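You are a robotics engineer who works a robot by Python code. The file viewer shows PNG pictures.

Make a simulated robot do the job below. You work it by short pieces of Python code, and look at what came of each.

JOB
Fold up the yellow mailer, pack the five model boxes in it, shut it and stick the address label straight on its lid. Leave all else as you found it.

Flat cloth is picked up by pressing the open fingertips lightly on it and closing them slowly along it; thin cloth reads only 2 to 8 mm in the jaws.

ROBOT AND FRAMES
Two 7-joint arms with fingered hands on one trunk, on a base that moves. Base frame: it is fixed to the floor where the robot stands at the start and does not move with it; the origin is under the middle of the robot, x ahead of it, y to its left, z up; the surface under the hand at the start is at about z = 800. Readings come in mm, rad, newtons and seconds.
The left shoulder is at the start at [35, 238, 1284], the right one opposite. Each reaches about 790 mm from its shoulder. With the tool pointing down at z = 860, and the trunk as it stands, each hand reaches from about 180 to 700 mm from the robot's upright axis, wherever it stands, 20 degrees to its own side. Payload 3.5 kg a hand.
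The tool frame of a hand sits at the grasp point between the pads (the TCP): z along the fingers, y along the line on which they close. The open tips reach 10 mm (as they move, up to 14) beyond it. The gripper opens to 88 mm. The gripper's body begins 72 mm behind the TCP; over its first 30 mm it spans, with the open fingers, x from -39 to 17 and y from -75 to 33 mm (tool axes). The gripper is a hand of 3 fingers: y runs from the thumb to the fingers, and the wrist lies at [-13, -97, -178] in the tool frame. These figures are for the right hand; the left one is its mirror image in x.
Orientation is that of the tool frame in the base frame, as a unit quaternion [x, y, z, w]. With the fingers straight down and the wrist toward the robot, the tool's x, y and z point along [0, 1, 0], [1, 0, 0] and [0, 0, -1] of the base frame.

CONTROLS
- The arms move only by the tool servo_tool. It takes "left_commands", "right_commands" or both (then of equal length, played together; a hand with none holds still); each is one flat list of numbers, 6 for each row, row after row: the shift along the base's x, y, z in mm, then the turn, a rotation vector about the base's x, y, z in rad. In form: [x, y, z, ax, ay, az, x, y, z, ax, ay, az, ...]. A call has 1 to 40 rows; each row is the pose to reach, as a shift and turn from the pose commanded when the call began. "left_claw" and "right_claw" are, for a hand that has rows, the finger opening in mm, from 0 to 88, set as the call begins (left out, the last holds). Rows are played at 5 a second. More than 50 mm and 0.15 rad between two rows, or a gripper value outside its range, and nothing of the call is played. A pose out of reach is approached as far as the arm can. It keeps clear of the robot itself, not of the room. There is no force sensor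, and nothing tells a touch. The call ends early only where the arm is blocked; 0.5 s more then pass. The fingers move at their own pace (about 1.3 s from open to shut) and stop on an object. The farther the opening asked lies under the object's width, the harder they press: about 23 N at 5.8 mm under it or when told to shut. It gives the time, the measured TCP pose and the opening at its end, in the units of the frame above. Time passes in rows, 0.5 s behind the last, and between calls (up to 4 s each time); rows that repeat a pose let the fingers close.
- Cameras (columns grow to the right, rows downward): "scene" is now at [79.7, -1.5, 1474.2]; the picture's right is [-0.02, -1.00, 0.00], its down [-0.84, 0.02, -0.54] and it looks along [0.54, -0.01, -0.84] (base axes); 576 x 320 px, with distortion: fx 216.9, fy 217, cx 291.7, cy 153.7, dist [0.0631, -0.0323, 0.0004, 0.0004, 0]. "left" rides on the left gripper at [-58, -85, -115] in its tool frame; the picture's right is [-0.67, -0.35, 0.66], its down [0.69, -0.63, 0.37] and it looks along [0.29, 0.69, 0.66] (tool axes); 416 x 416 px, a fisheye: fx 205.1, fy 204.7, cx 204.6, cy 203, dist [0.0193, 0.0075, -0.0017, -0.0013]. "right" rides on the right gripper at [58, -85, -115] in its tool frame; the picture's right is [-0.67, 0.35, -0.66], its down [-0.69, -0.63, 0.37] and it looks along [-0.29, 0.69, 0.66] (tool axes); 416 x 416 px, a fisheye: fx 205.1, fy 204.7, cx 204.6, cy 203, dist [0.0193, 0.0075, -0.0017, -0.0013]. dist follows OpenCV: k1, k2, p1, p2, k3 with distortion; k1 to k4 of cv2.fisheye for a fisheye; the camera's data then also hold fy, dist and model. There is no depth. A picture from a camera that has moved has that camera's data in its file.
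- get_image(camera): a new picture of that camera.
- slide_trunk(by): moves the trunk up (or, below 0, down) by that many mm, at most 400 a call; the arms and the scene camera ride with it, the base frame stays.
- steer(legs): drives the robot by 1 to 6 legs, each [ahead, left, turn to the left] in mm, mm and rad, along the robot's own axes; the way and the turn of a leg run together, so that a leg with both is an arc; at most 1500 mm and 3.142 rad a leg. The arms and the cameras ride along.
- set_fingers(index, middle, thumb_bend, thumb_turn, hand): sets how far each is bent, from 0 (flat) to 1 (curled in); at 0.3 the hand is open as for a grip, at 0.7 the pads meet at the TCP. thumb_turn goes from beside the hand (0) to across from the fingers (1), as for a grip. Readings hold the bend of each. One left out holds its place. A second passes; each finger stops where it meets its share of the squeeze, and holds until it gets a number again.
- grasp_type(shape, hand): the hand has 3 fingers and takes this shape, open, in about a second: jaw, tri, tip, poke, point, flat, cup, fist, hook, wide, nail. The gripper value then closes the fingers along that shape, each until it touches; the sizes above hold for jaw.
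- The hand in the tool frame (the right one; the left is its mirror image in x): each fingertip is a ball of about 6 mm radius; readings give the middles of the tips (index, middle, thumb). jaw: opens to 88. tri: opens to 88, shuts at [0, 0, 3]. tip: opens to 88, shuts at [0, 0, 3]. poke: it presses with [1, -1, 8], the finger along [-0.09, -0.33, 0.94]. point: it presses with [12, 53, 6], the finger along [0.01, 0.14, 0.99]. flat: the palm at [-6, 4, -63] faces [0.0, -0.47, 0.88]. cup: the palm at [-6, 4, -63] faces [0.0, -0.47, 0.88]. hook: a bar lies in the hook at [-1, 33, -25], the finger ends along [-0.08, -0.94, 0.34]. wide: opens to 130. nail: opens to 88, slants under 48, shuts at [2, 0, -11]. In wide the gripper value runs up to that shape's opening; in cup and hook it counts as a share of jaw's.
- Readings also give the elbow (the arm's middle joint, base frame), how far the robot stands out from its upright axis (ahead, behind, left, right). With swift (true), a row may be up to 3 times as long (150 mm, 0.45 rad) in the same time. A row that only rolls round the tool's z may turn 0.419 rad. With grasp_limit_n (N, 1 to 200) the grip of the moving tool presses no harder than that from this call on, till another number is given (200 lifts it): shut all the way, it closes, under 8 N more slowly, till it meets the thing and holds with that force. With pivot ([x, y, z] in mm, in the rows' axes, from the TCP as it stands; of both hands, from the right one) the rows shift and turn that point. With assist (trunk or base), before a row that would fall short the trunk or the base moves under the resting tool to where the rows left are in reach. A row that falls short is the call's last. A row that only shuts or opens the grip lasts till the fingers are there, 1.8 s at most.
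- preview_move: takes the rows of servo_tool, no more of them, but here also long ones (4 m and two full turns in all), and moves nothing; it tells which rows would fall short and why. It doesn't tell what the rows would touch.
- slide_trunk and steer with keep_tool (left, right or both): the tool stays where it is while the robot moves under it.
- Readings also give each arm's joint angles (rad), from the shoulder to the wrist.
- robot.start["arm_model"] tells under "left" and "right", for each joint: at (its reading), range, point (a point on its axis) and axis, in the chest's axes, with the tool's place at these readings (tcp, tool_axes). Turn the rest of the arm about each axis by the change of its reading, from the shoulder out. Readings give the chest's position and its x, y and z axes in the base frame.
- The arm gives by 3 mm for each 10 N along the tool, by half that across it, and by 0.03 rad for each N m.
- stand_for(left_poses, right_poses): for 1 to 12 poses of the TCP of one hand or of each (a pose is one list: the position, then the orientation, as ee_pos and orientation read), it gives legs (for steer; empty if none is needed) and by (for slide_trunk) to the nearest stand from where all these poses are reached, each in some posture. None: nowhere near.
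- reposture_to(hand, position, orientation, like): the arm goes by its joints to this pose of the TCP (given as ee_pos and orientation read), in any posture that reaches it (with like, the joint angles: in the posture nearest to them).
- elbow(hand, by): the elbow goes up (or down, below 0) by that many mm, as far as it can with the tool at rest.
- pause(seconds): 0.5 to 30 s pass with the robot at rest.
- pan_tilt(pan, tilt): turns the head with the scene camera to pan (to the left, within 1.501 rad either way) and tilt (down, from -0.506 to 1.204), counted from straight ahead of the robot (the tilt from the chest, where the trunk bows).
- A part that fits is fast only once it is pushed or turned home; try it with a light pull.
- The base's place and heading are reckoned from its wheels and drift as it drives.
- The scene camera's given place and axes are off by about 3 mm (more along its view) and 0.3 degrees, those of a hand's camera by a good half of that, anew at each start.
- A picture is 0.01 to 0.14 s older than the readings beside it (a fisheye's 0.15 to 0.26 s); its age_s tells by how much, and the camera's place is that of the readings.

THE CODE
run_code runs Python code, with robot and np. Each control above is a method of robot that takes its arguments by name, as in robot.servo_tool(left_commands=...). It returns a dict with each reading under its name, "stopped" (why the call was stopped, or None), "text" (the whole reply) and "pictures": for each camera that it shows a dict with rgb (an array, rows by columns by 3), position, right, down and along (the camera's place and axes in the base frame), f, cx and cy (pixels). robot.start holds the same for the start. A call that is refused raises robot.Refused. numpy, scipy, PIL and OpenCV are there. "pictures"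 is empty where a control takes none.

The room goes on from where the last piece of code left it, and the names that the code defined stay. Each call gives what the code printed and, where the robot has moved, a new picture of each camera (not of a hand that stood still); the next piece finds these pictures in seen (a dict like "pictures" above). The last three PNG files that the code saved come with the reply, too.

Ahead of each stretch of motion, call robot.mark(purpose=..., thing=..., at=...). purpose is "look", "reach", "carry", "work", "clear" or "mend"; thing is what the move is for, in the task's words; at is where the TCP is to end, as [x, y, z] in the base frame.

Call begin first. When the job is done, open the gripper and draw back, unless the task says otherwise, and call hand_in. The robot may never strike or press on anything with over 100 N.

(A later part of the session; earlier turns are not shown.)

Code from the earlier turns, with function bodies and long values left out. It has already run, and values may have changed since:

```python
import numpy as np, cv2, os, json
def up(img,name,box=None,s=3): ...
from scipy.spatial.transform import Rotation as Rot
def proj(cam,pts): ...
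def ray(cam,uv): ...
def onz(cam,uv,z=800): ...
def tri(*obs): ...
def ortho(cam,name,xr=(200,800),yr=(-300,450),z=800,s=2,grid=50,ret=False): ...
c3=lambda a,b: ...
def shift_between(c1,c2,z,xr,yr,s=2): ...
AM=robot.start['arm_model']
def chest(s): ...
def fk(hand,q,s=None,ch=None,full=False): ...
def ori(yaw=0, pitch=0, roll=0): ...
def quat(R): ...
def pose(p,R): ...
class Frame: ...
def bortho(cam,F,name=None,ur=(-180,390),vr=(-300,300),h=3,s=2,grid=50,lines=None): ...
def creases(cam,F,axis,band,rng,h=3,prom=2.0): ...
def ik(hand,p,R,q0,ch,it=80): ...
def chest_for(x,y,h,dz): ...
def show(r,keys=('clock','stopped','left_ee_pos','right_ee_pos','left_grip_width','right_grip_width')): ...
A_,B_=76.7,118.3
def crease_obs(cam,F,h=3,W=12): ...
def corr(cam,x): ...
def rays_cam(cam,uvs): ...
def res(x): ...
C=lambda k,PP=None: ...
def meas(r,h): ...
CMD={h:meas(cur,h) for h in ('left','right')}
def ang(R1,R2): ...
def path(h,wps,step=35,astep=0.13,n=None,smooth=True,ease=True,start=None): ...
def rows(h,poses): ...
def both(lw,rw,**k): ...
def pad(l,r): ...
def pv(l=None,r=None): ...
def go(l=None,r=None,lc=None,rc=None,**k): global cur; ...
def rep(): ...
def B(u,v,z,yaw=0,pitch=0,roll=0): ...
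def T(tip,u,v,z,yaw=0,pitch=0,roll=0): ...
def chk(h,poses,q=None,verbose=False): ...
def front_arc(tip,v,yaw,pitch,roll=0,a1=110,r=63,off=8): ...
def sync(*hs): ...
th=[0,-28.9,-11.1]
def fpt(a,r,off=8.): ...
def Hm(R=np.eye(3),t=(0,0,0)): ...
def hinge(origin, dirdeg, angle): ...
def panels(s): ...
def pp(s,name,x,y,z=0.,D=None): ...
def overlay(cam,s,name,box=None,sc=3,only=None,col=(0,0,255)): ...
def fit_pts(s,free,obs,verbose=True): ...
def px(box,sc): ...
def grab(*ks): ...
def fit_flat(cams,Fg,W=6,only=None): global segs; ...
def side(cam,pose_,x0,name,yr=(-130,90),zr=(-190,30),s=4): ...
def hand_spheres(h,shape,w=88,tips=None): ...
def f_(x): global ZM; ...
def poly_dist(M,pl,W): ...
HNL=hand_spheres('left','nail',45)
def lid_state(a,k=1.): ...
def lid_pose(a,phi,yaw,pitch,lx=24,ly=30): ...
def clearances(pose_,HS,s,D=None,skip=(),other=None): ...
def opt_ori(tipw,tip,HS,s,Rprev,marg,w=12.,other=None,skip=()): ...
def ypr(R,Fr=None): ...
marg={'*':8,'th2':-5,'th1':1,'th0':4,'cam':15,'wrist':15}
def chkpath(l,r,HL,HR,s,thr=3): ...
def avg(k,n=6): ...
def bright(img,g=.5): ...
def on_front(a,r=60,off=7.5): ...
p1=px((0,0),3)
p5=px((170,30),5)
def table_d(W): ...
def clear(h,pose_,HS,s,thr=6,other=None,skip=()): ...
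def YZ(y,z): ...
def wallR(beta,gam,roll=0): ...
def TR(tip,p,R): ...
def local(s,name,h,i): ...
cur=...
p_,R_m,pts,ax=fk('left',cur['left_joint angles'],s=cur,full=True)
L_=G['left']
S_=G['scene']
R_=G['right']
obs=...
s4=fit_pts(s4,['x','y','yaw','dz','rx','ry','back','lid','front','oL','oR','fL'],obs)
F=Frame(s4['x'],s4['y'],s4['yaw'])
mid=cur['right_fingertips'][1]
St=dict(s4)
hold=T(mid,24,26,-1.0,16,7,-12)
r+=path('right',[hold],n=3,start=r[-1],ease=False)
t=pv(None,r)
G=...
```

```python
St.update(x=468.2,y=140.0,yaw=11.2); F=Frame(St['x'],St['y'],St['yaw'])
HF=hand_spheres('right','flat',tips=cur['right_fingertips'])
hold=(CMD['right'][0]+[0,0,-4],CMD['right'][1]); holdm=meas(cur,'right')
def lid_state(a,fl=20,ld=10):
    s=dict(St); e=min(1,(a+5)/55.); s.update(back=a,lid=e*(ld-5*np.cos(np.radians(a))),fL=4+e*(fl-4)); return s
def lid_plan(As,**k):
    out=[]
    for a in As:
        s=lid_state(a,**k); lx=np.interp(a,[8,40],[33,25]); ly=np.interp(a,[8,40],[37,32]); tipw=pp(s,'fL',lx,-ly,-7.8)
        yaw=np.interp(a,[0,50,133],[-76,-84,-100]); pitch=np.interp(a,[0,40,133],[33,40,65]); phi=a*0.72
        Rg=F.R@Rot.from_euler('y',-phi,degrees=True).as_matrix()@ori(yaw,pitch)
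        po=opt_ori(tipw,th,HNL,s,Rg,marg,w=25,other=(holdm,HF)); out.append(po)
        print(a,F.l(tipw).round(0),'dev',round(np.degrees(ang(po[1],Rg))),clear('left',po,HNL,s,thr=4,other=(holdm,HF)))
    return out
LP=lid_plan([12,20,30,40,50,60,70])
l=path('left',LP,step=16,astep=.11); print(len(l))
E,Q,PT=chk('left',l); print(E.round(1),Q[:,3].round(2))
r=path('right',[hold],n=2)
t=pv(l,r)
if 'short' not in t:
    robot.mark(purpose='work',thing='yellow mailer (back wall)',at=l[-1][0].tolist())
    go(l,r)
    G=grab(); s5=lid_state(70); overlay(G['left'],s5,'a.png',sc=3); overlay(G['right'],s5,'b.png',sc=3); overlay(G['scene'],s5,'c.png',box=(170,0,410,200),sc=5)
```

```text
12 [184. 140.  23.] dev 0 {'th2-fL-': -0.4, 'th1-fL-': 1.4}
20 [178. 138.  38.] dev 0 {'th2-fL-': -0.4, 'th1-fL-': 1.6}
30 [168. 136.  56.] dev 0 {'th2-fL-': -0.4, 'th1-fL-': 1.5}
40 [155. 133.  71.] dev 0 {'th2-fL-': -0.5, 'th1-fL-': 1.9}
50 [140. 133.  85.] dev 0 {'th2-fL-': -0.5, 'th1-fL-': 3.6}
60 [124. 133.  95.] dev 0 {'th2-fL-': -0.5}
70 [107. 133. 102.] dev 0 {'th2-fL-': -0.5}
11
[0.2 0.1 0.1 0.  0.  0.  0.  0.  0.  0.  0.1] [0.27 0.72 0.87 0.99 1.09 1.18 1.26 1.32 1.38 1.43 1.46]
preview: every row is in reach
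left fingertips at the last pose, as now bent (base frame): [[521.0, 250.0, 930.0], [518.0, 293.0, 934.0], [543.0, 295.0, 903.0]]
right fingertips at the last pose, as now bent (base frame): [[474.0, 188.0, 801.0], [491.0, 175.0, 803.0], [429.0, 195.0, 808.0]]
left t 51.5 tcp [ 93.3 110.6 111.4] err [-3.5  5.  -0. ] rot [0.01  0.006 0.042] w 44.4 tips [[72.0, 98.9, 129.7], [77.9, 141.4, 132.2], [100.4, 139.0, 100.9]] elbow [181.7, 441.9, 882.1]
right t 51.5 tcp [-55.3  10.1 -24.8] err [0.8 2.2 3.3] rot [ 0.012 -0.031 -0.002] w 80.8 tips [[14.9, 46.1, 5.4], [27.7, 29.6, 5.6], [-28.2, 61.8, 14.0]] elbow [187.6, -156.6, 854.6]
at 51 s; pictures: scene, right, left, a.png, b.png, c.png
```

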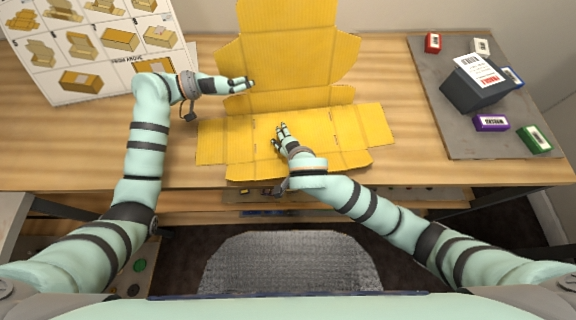

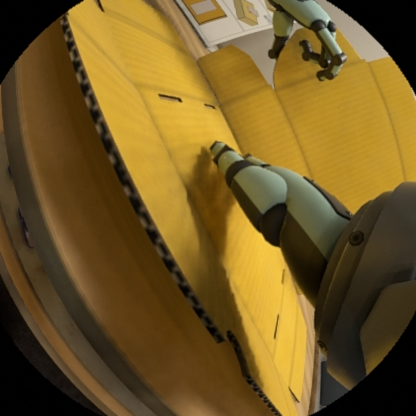

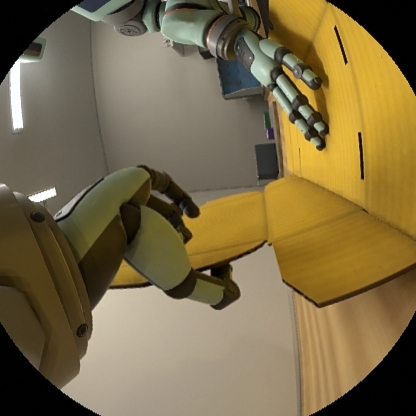

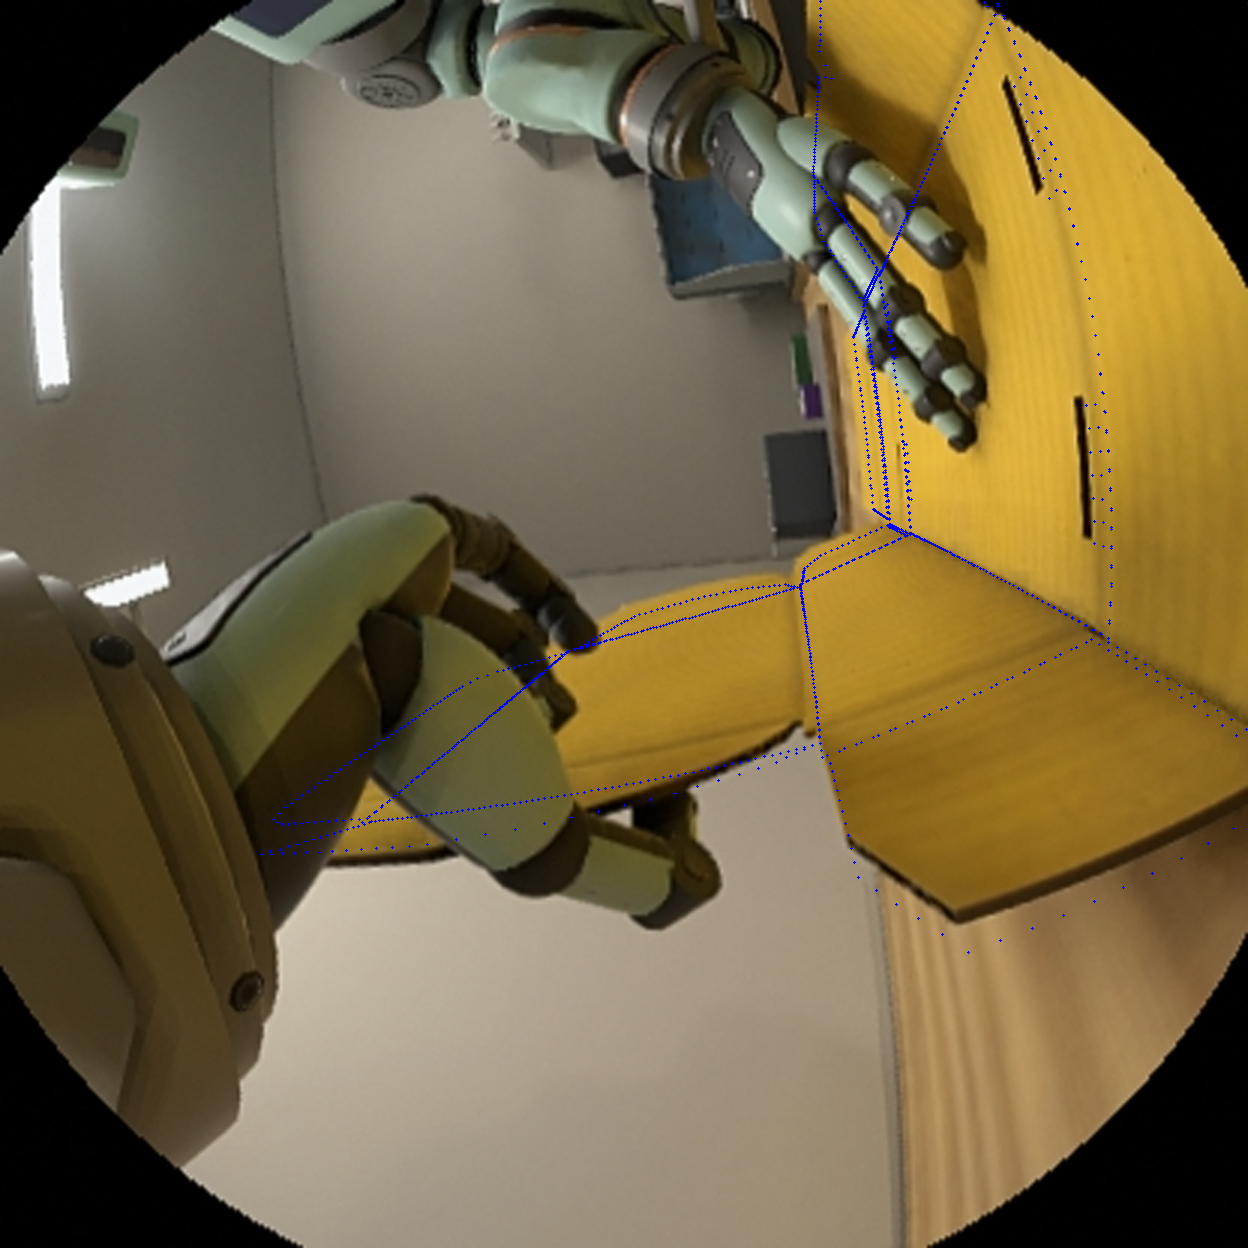

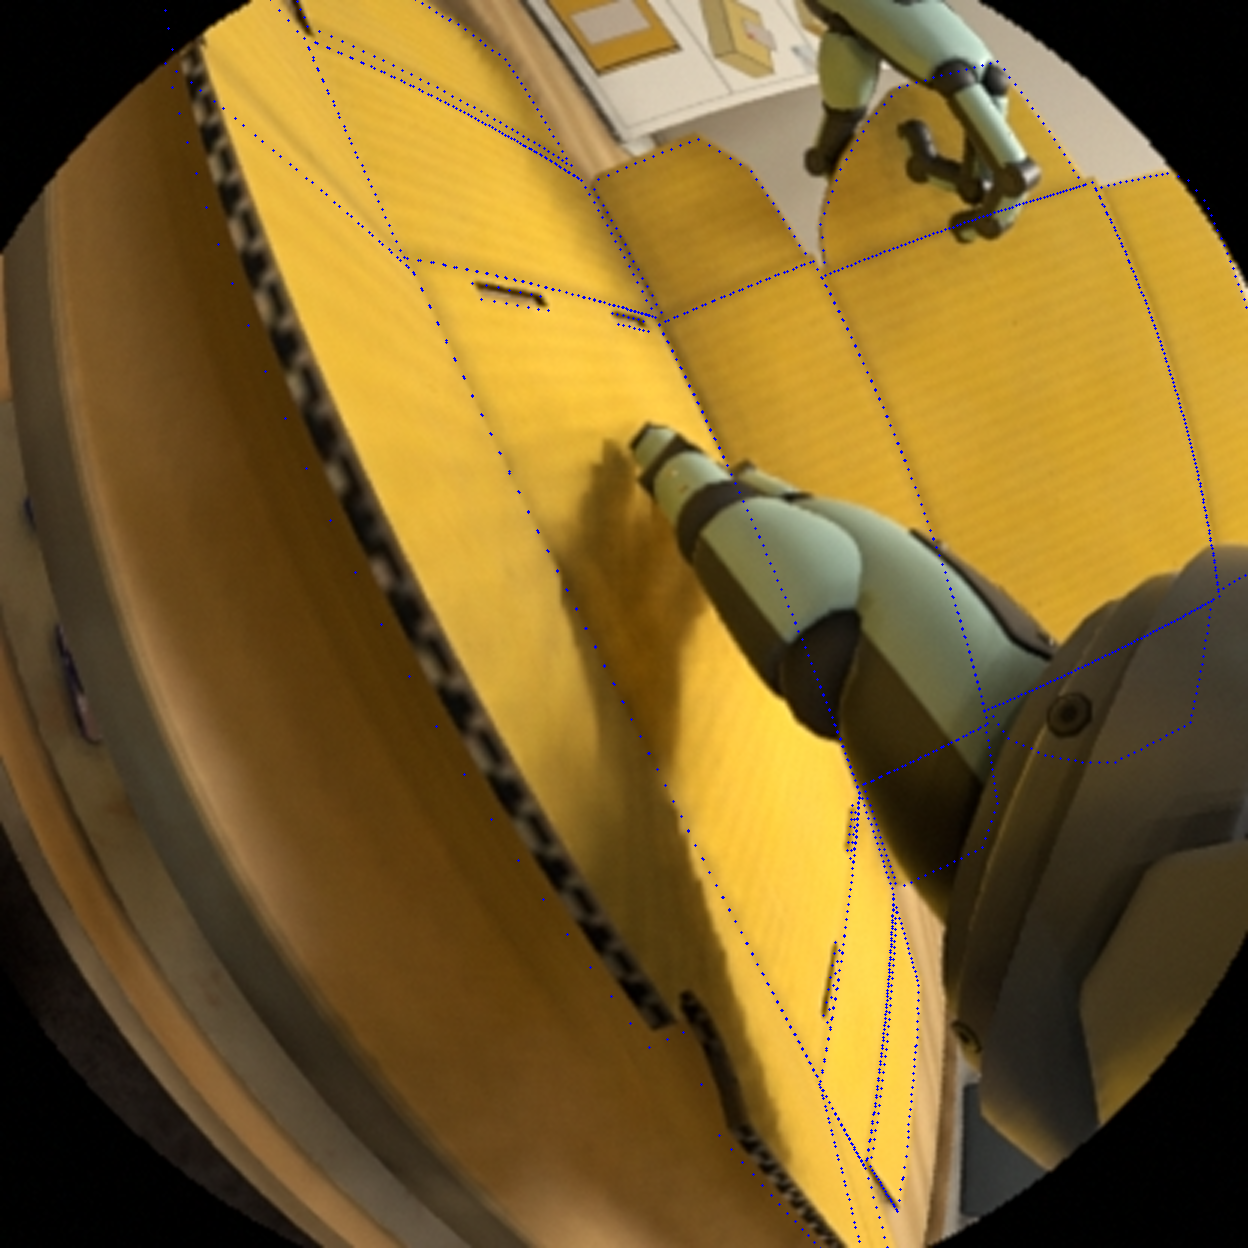

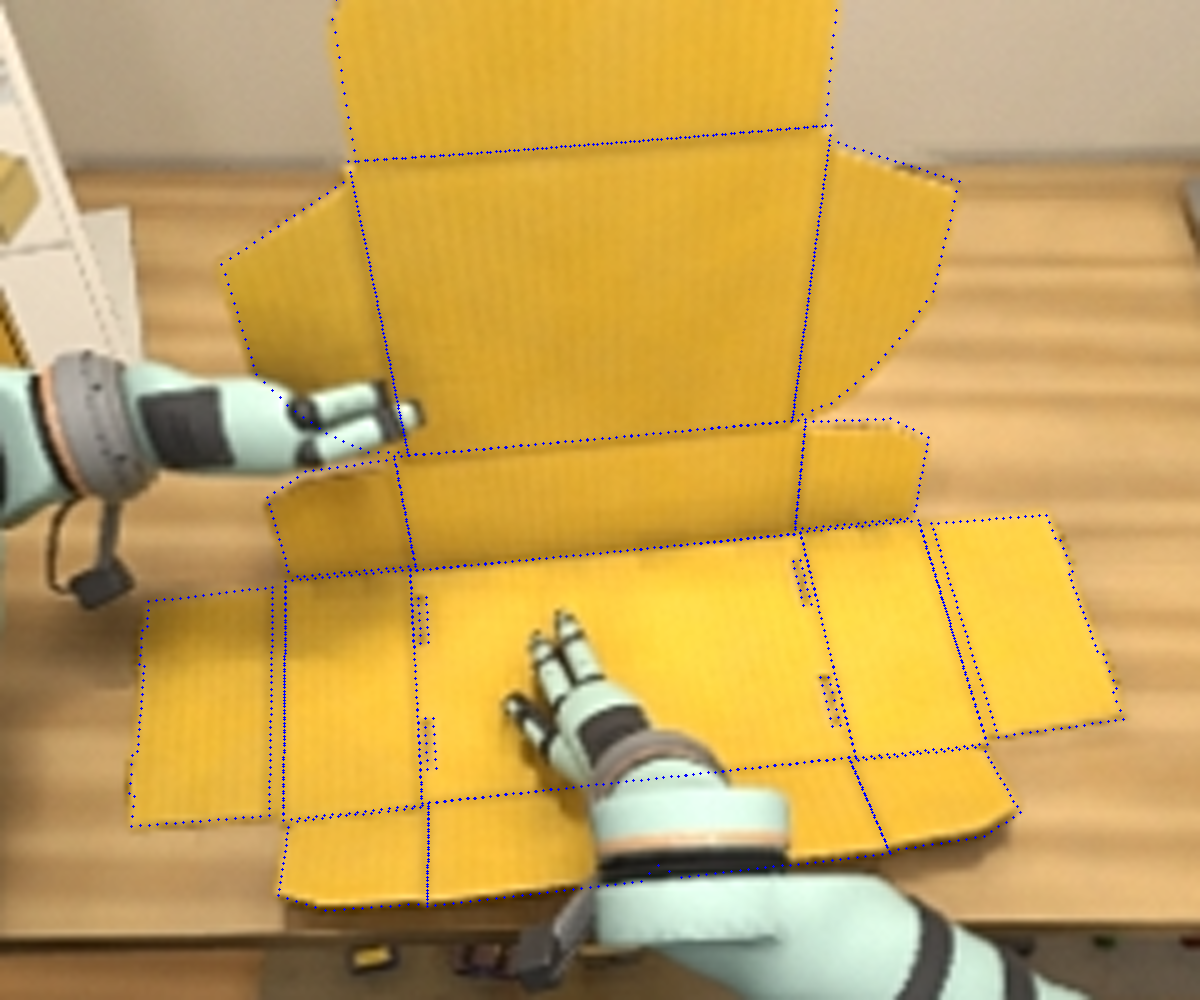

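```python
L_=G['left']; S_=G['scene']; R_=G['right']; q5=px((170,0),5)
obs=[(S_,q5(222,264),'fL',65,-121,1.5),(S_,q5(956,191),'fR',65,121,1.5),(S_,q5(353,163),'lid',150,107,1.5),(S_,q5(829,128),'lid',150,-107,1.5),(S_,q5(131,826),'iL',70.5,71.5,1.5),(S_,q5(1123,718),'iR',70.5,-71.5,1.5),(S_,q5(1049,516),'iR',70.5,71.5,1.5),(R_,p1(700,136),'eBL',73,-55,1.5),(R_,p1(752,172),'eBL',49,-68.5,1.5),(R_,p1(995,63),'fL',65,-121,1.5),(R_,p1(822,272),'fL',0,-2,1.5),(R_,p1(1096,186),'lid',150,107,1.5),(R_,p1(510,292),'base',-40.7,112.1,1.5),(L_,p1(953,908),'eBL',73,-55,1.5),(L_,p1(850,843),'eBL',49,-68.5,1.5),(L_,p1(797,723),'fL',0,-2,1.5),(L_,p1(1082,467),'base',40.7,112.1,1.5),(L_,p1(1022,135),'base',-40.7,112.1,1.5)]
s5=fit_pts(s5,['x','y','yaw','back','lid','fL'],obs); print(local(s5,'fL','left',2))
St.update(x=s5['x'],y=s5['y'],yaw=s5['yaw']); F=Frame(St['x'],St['y'],St['yaw']); sync('left'); holdm=meas(cur,'right')
def lid_state(a):
    s=dict(St); s.update(back=a,lid=np.interp(a,[70,130],[s5['lid'],s5['lid']+9]),fL=np.interp(a,[70,130],[s5['fL'],s5['fL']+1])); return s
def lid_plan(As):
    out=[]
    for a in As:
        s=lid_state(a); lx=np.interp(a,[72,100],[31,27]); tipw=pp(s,'fL',lx,-33,-7.8)
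        yaw=np.interp(a,[0,50,133],[-76,-84,-100]); pitch=np.interp(a,[0,40,133],[33,40,65]); phi=a*0.72
        Rg=F.R@Rot.from_euler('y',-phi,degrees=True).as_matrix()@ori(yaw,pitch)
        po=opt_ori(tipw,th,HNL,s,Rg,marg,w=25,other=(holdm,HF)); out.append(po)
        print(a,F.l(tipw).round(0),'dev',round(np.degrees(ang(po[1],Rg))),clear('left',po,HNL,s,thr=8,other=(holdm,HF)))
    return out
LP=lid_plan([82,92,102,112,121,130])
print(clear('right',holdm,HF,lid_state(130),thr=12,skip=('base',)))
l=path('left',LP,step=16,astep=.12); print(len(l)); pv(l,None)
```

```text
{'x': 466.7, 'y': 138.3, 'yaw': 11.2, 'back': 72.7, 'lid': 4.0, 'fL': 14.7} res px [0.8 1.6 0.3 1.4 0.3 1.  0.3 0.4 1.6 0.5 2.5 0.8 2.2 3.3 0.3 3.  1.9 1.3]
[ 33.2 -29.7  -5.4]
82 [ 88. 138. 107.] dev 0 {'th2-fL-': -0.5, 'th1-fL-': 6.5, 'th0-fL-': 7.4}
92 [ 69. 136. 107.] dev 0 {'th2-fL-': -0.5, 'th0-fL-': 6.9, 'th1-fL-': 7.1}
102 [ 50. 135. 104.] dev 3 {'th2-fL-': -0.5, 'th0-fL-': 6.0, 'mi2-fL+': 7.0, 'th1-fL-': 7.4}
112 [ 32. 135.  97.] dev 7 {'th2-fL-': -0.5, 'th0-fL-': 6.1, 'mi2-fL+': 6.3, 'th1-fL-': 7.9}
121 [ 17. 135.  89.] dev 11 {'th2-fL-': -0.5, 'mi2-fL+': 5.7, 'th0-fL-': 6.4, 'palm-fL+': 7.8}
130 [  4. 135.  77.] dev 16 {'th2-fL-': -0.5, 'mi2-fL+': 5.3, 'palm-fL+': 7.0, 'th0-fL-': 7.4}
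{'ix2-table': -4.3, 'mi2-table': 0.6, 'ix1-table': 4.9, 'th2-table': 8.0, 'mi1-table': 9.6}
11
preview: every row is in reach
left fingertips at the last pose, as now bent (base frame): [[407.0, 233.0, 859.0], [406.0, 273.0, 876.0], [445.0, 272.0, 877.0]]
at 51 s; pictures: scene
```

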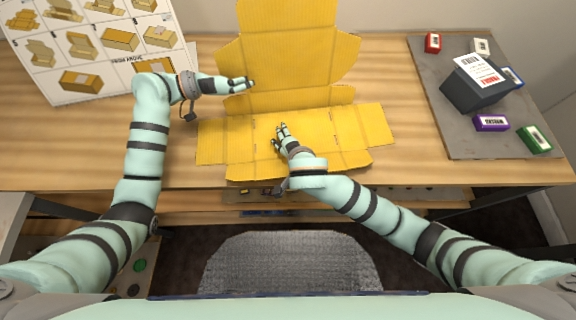

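```python
robot.mark(purpose='work',thing='yellow mailer (back wall)',at=l[-1][0].tolist())
go(l,None)
G=grab(); s6=lid_state(130); overlay(G['left'],s6,'a.png',sc=3); overlay(G['right'],s6,'b.png',sc=3); overlay(G['scene'],s6,'c.png',box=(150,60,430,280),sc=4)
```

```text
left t 54.2 tcp [-12.9 111.6  70.1] err [0.5 0.7 1.9] rot [-0.002 -0.005  0.004] w 44.5 tips [[-41.1, 106.5, 59.8], [-33.9, 145.3, 76.8], [3.1, 136.5, 79.6]] elbow [89.7, 423.0, 850.2]
right t 54.2 tcp [-55.1  11.3 -25.8] err [-0.7  2.   2.3] rot [ 0.013 -0.029 -0.004] w 80.8 tips [[15.2, 47.1, 4.3], [26.5, 32.5, 6.3], [-27.8, 62.8, 13.0]] elbow [187.6, -156.6, 854.6]
at 54 s; pictures: scene, left, a.png, b.png, c.png
```

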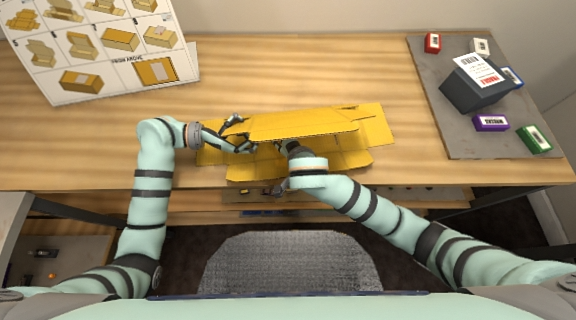

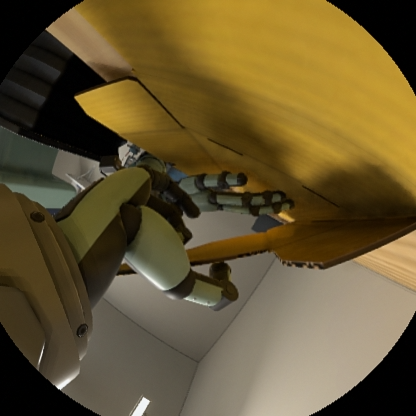

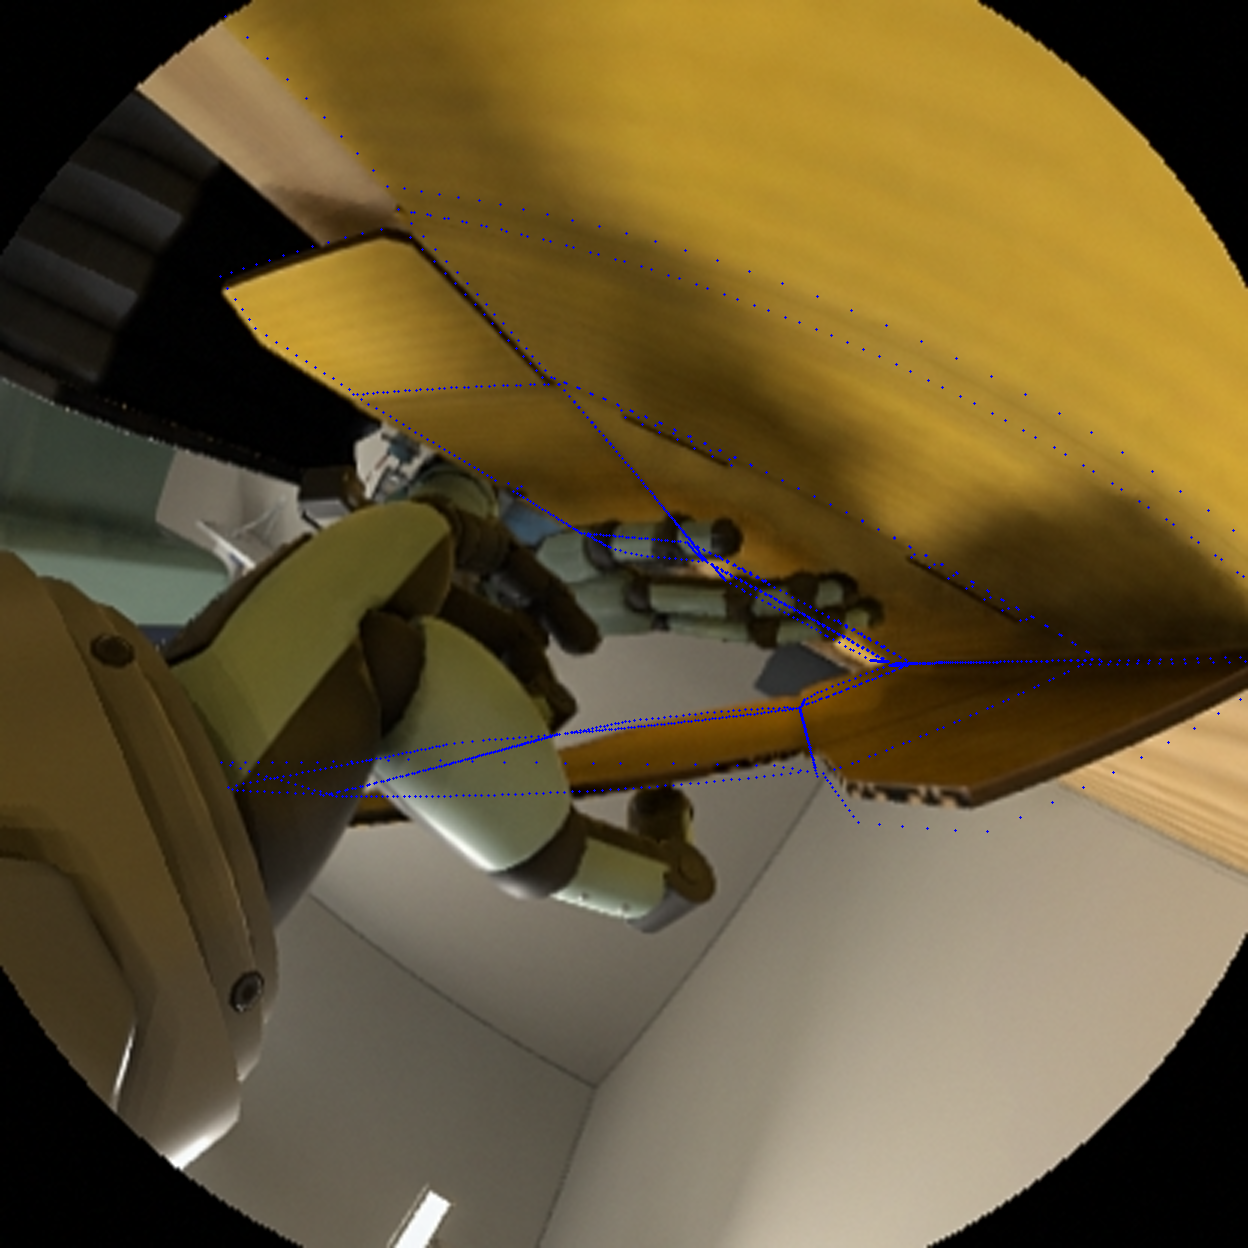

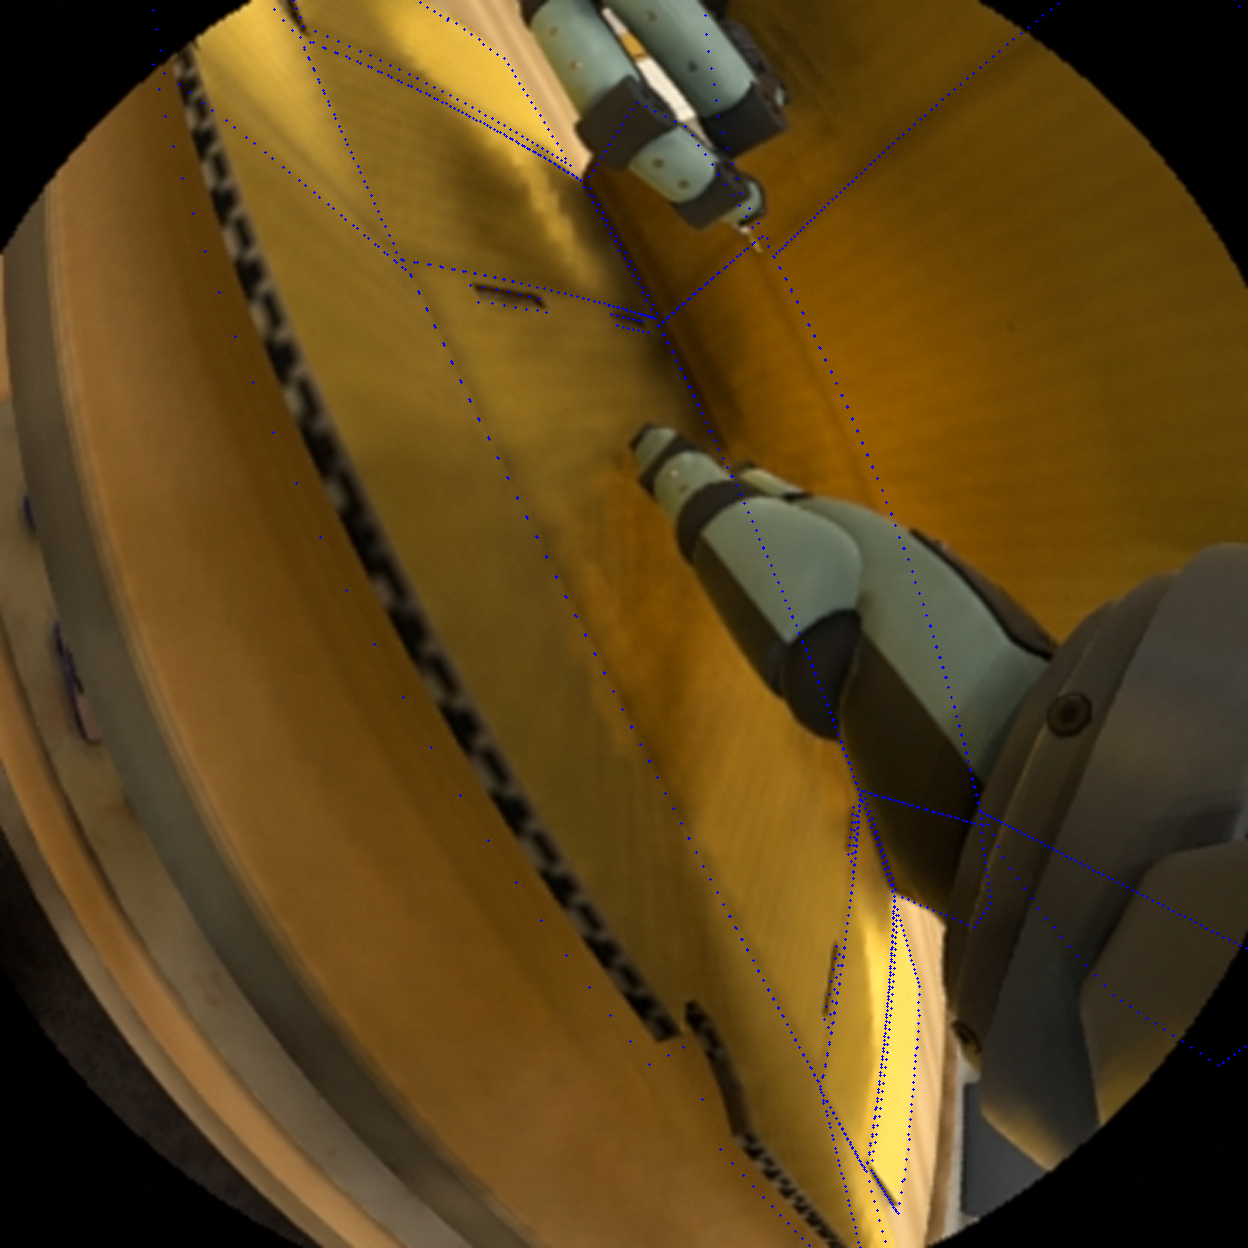

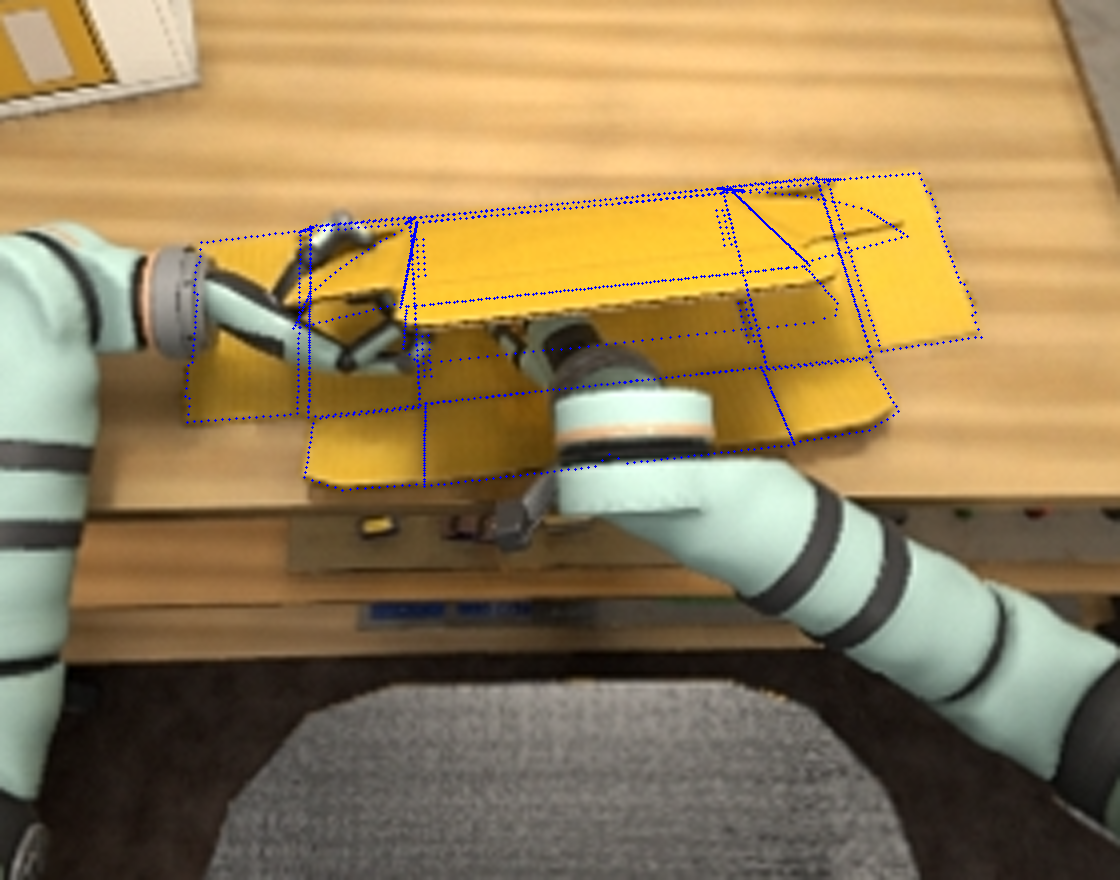

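```python
L_=G['left']; S_=G['scene']; R_=G['right']; q4=px((150,60),4)
obs=[(S_,q4(903,223),'fR',65,121,0),(S_,q4(288,305),'fL',65,-121,0),(L_,p1(968,790),'eBL',73,-55,1.5),(L_,p1(848,787),'eBL',49,-68.5,1.5),(L_,p1(805,750),'fL',0,-2,1.5),(L_,p1(965,591),'base',40.7,112.1,1.5),(L_,p1(678,441),'base',-40.7,112.1,1.5),(S_,q4(920,173),'iR',70.5,71.5,1.5),(S_,q4(981,336),'iR',70.5,-71.5,1.5),(S_,q4(188,422),'iL',70.5,71.5,1.5),(S_,q4(600,307),'tuck',70,9,1.5)]
s6=fit_pts(s6,['x','y','yaw','back','lid','fL'],obs); print(local(s6,'fL','left',2))
l=path('left',[LP[4],LP[3],LP[2],LP[1]],step=18,astep=.13)
robot.mark(purpose='clear',thing='yellow mailer (back wall)',at=l[-1][0].tolist())
go(l,None)
G=grab(); s7=lid_state(92); overlay(G['left'],s7,'a.png',sc=3); overlay(G['right'],s7,'b.png',sc=3); overlay(G['scene'],s7,'c.png',box=(150,0,430,220),sc=4)
```

```text
{'x': 466.9, 'y': 137.8, 'yaw': 11.3, 'back': 133.5, 'lid': 3.6, 'fL': 10.5} res px [1.7 0.6 2.2 0.5 1.6 0.6 1.9 0.4 0.4 0.2 2.2]
[ 29.  -34.2  -8. ]
left t 56.1 tcp [ 53.9 109.9 114.6] err [ 0.7 -0.3  1.6] rot [ 0.003 -0.005 -0.001] w 44.7 tips [[26.7, 102.3, 125.9], [38.7, 143.2, 131.3], [70.3, 135.9, 109.5]] elbow [162.0, 458.3, 879.8]
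right t 56.1 tcp [-55.3  11.8 -25.6] err [-0.9  2.4  2.5] rot [ 0.015 -0.03  -0.001] w 80.8 tips [[14.8, 47.7, 4.7], [27.9, 32.3, 5.1], [-28.3, 63.3, 13.3]] elbow [187.6, -156.6, 854.6]
at 56 s; pictures: scene, left, a.png, b.png, c.png
```

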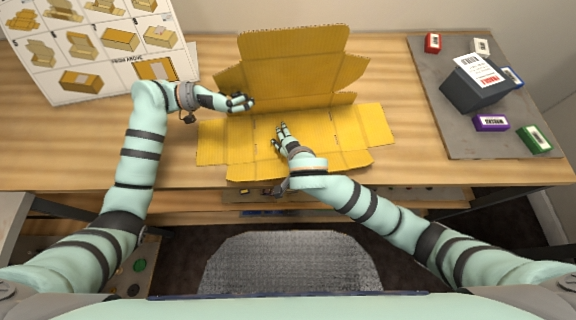

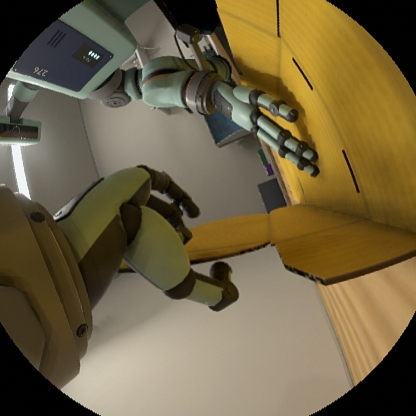

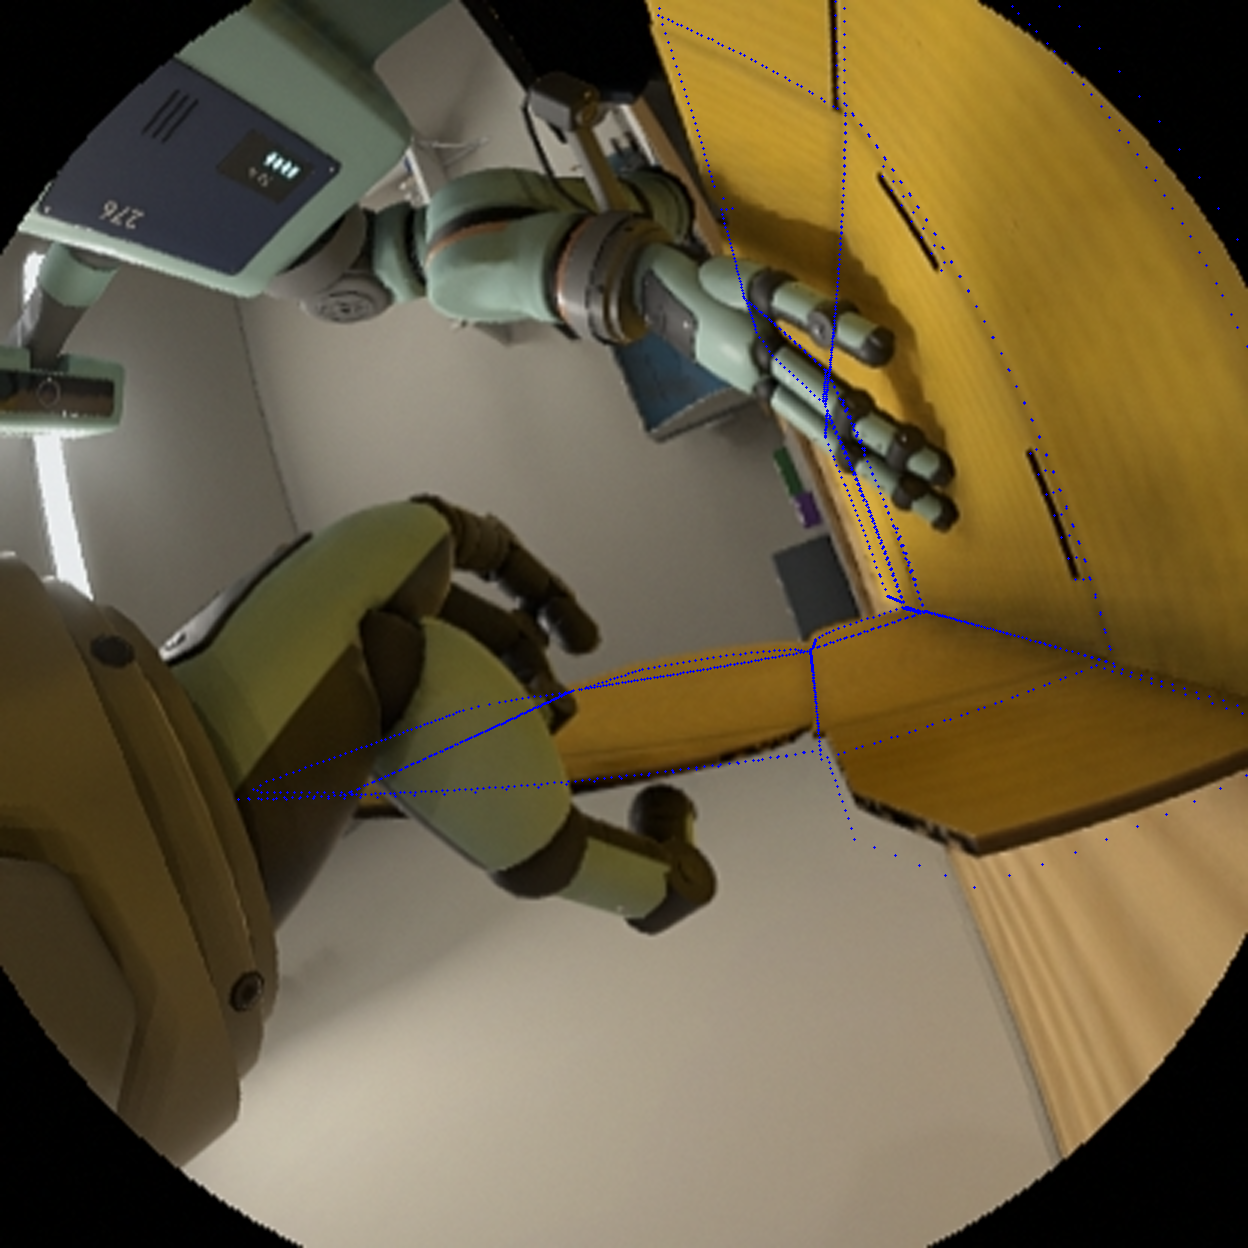

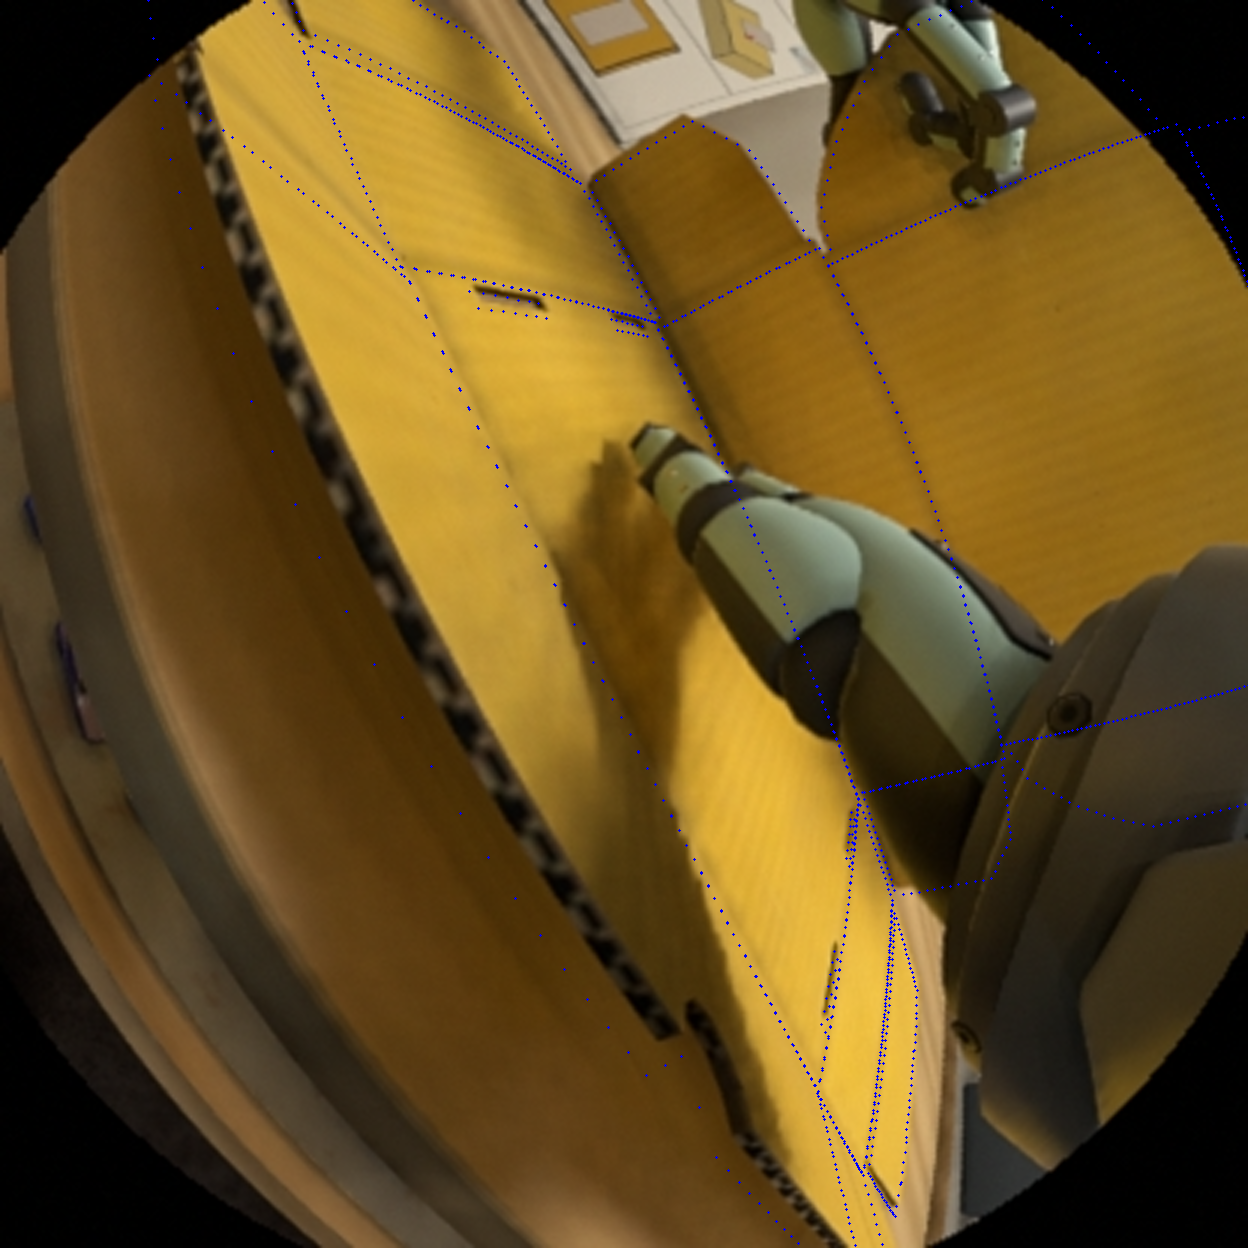

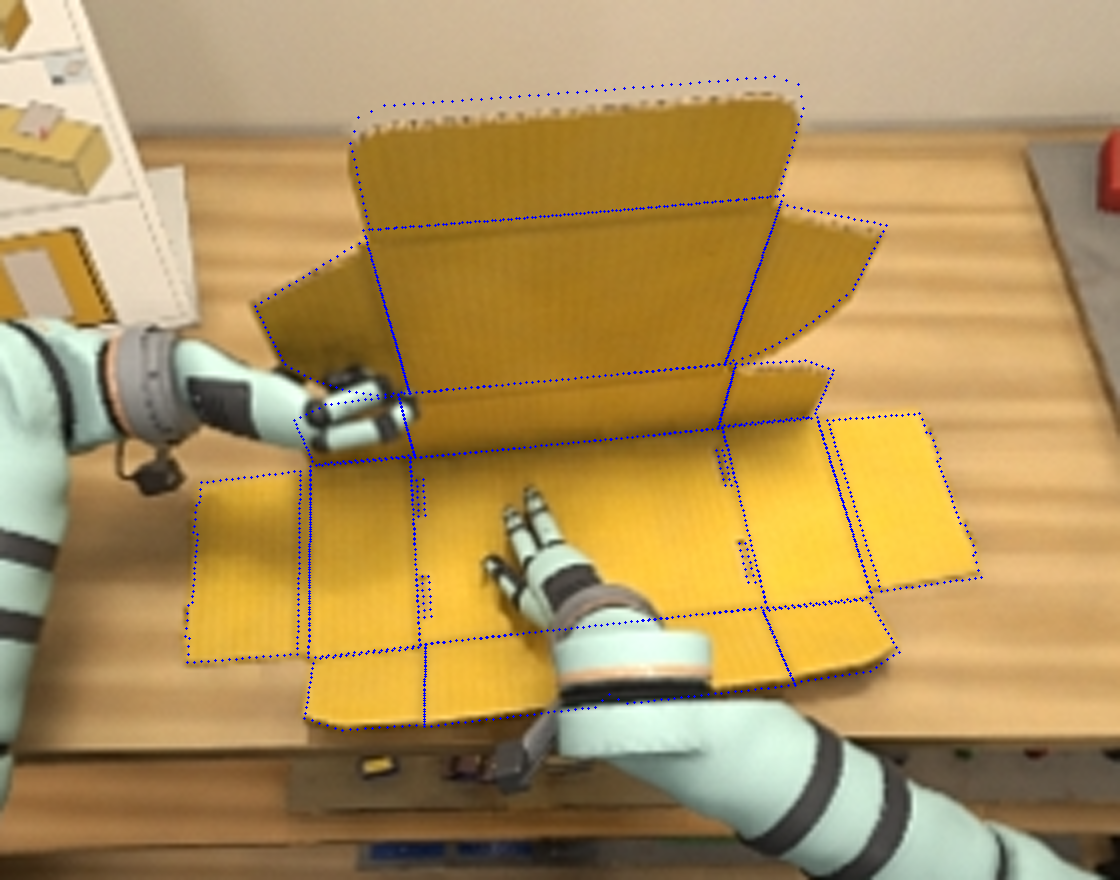

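```python
L_=G['left']; S_=G['scene']; R_=G['right']; q4=px((150,0),4)
obs=[(S_,q4(885,230),'fR',65,121,1.5),(S_,q4(254,307),'fL',65,-121,1.5),(L_,p1(975,838),'eBL',73,-55,1.5),(L_,p1(855,790),'eBL',49,-68.5,1.5),(L_,p1(810,730),'fL',0,-2,1.5),(L_,p1(1054,514),'base',40.7,112.1,1.5),(L_,p1(910,222),'base',-40.7,112.1,1.5),(S_,q4(920,413),'iR',70.5,71.5,1.5),(S_,q4(981,576),'iR',70.5,-71.5,1.5),(S_,q4(188,662),'iL',70.5,71.5,1.5),(S_,q4(575,116),'tuck',70,0,1.5),(R_,p1(685,115),'eBL',73,-55,1.5),(R_,p1(739,144),'eBL',49,-68.5,1.5),(R_,p1(826,258),'fL',0,-2,1.5),(R_,p1(510,296),'base',-40.7,112.1,1.5),(S_,q4(425,723),'front',73.3,-114.7,1.5),(R_,p1(676,1034),'front',73.3,-10,1.5)]
s7=fit_pts(s7,['x','y','yaw','back','lid','fL','front'],obs); print(local(s7,'fL','left',2))
F=Frame(s7['x'],s7['y'],s7['yaw'])
for nm,ob,mp in (('ear tip top',[(L_,p1(975,838)),(R_,p1(685,115))],('eBL',73,-55)),('ear chamfer',[(L_,p1(855,790)),(R_,p1(739,144))],('eBL',49,-68.5)),('flap root',[(L_,p1(810,730)),(R_,p1(826,258))],('fL',0,-2))):
    w_,e_=tri(*ob); print(nm,F.l(w_).round(1),e_,F.l(pp(s7,*mp,1.5)).round(1))
def about_back(pose_,d):
    Rw=F.R@Rot.from_euler('y',-d,degrees=True).as_matrix()@F.R.T; c=F.w([A_,0,1.5]); return (c+Rw@(pose_[0]-c),Rw@pose_[1])
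s8=dict(s7); s8['back']=81
for d in (-18,-22,-26,-30): print(d,clear('left',about_back(meas(cur,'left'),d),HNL,s8,thr=8))
```

```text
{'x': 468.0, 'y': 140.2, 'yaw': 11.1, 'back': 99.5, 'lid': 0.3, 'fL': 6.8, 'front': 23.5} res px [2.8 1.4 1.  2.6 4.7 3.1 0.6 0.5 0.5 1.1 1.5 0.5 1.1 0.6 2.2 1.4 2.6]
[ 26.  -34.8 -13.1]
ear tip top [ 66.2 186.8  55.4] [0.2 0.2] [ 66.1 187.7  55.5]
ear chamfer [ 64.3 163.   67.6] [0. 0.] [ 63.9 163.7  68.8]
flap root [ 66.5 107.1  75. ] [0.1 0.1] [ 62.8 106.8  75.2]
-18 {'th2-fL-': 3.2, 'th0-fL-': 3.4, 'th1-fL-': 5.9, 'mi1-fL+': 6.0, 'mi2-fL+': 6.5}
-22 {'mi1-fL+': -3.3, 'mi2-fL+': -2.9, 'palm-fL+': 3.6, 'th0-fL-': 4.8}
-26 {'mi1-fL-': -7.5, 'palm-fL+': -6.3, 'mi2-fL-': -4.3, 'mi0-fL+': 1.4, 'ix2-lid+': 4.8, 'th0-fL-': 6.0, 'ix2-fL+': 6.4, 'mi0-lid+': 6.5, 'mi1-lid+': 6.6}
-30 {'palm-fL+': -12.0, 'mi0-fL+': -8.0, 'mi1-fL+': -7.5, 'ix2-lid+': -4.6, 'ix2-fL+': 0.1, 'mi0-lid+': 1.9, 'mi1-lid+': 2.4, 'mi2-fL-': 5.0}
at 56 s; pictures: none, as the robot has not moved
```

```python
St=dict(s7); St.update(back=81,lid=2,fL=5)
print(cur['right_fingertips'])
mid=[-9.4,88.5,-16.]; HF=hand_spheres('right','flat',tips=[0,0,[34,46.7,-40]])
def fr(a): s=dict(St); s['front']=a; return s
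for yaw,pitch,roll,u0 in ((80,0,-10,32),(88,0,-10,32),(88,-4,-10,30),(80,-5,-12,35)):
    hp=T(mid,u0,25,8,yaw,pitch,roll); o={}
    for a in (50,70,90,110,132):
        for k,v in clear('right',hp,HF,fr(a),thr=12,skip=('base',)).items():
            if 'table' not in k: o[k]=min(o.get(k,99),v)
    print(yaw,pitch,roll,u0,o,[F.l(hp[0]+hp[1]@np.array(t)).round(0) for t in ([9.4,81,-20.5],[34,46.7,-40])])
hp=T(mid,32,25,8,84,-2,-11)
for a in (24,45,70,90,110,132):
    u,z=fpt(a,60); po=T(th,u,70,z,-50,32); print(a,clear('left',po,HNL,fr(a),thr=6,other=(hp,HF)))
```

```text
[[9.3, 81.4, -20.4], [-8.8, 89.2, -15.9], [33.6, 46.7, -39.9]]
80 0 -10 32 {'cam-eFR-': 2.9, 'cam-front-': 6.4, 'th0-front+': -3.1, 'th1-front+': 3.2, 'palm-front+': 7.2, 'ix0-front+': 10.5} [array([12., 21.,  9.]), array([-21.,  -8.,  24.])]
88 0 -10 32 {'cam-eFR+': 9.7, 'cam-eFR-': 7.5, 'th0-front+': 8.2} [array([12., 18.,  9.]), array([-16., -15.,  24.])]
88 -4 -10 30 {'th0-front+': 3.9, 'th1-front+': 7.8} [array([10., 19., 10.]), array([-19., -13.,  27.])]
80 -5 -12 35 {'th0-front+': -2.8, 'th1-front+': 1.3, 'palm-front+': 10.3, 'ix0-front+': 11.6} [array([15., 21.,  9.]), array([-19.,  -6.,  26.])]
24 {'th1-front-': -1.5, 'th2-front-': -0.2, 'th0-front+': 4.3}
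45 {'th2-front-': -0.3, 'th1-front-': 3.9}
70 {'th2-front-': -0.3}
90 {'th2-front-': -0.3}
110 {'th2-front-': -0.2}
132 {'th2-front-': -0.1}
at 56 s; pictures: none, as the robot has not moved
```

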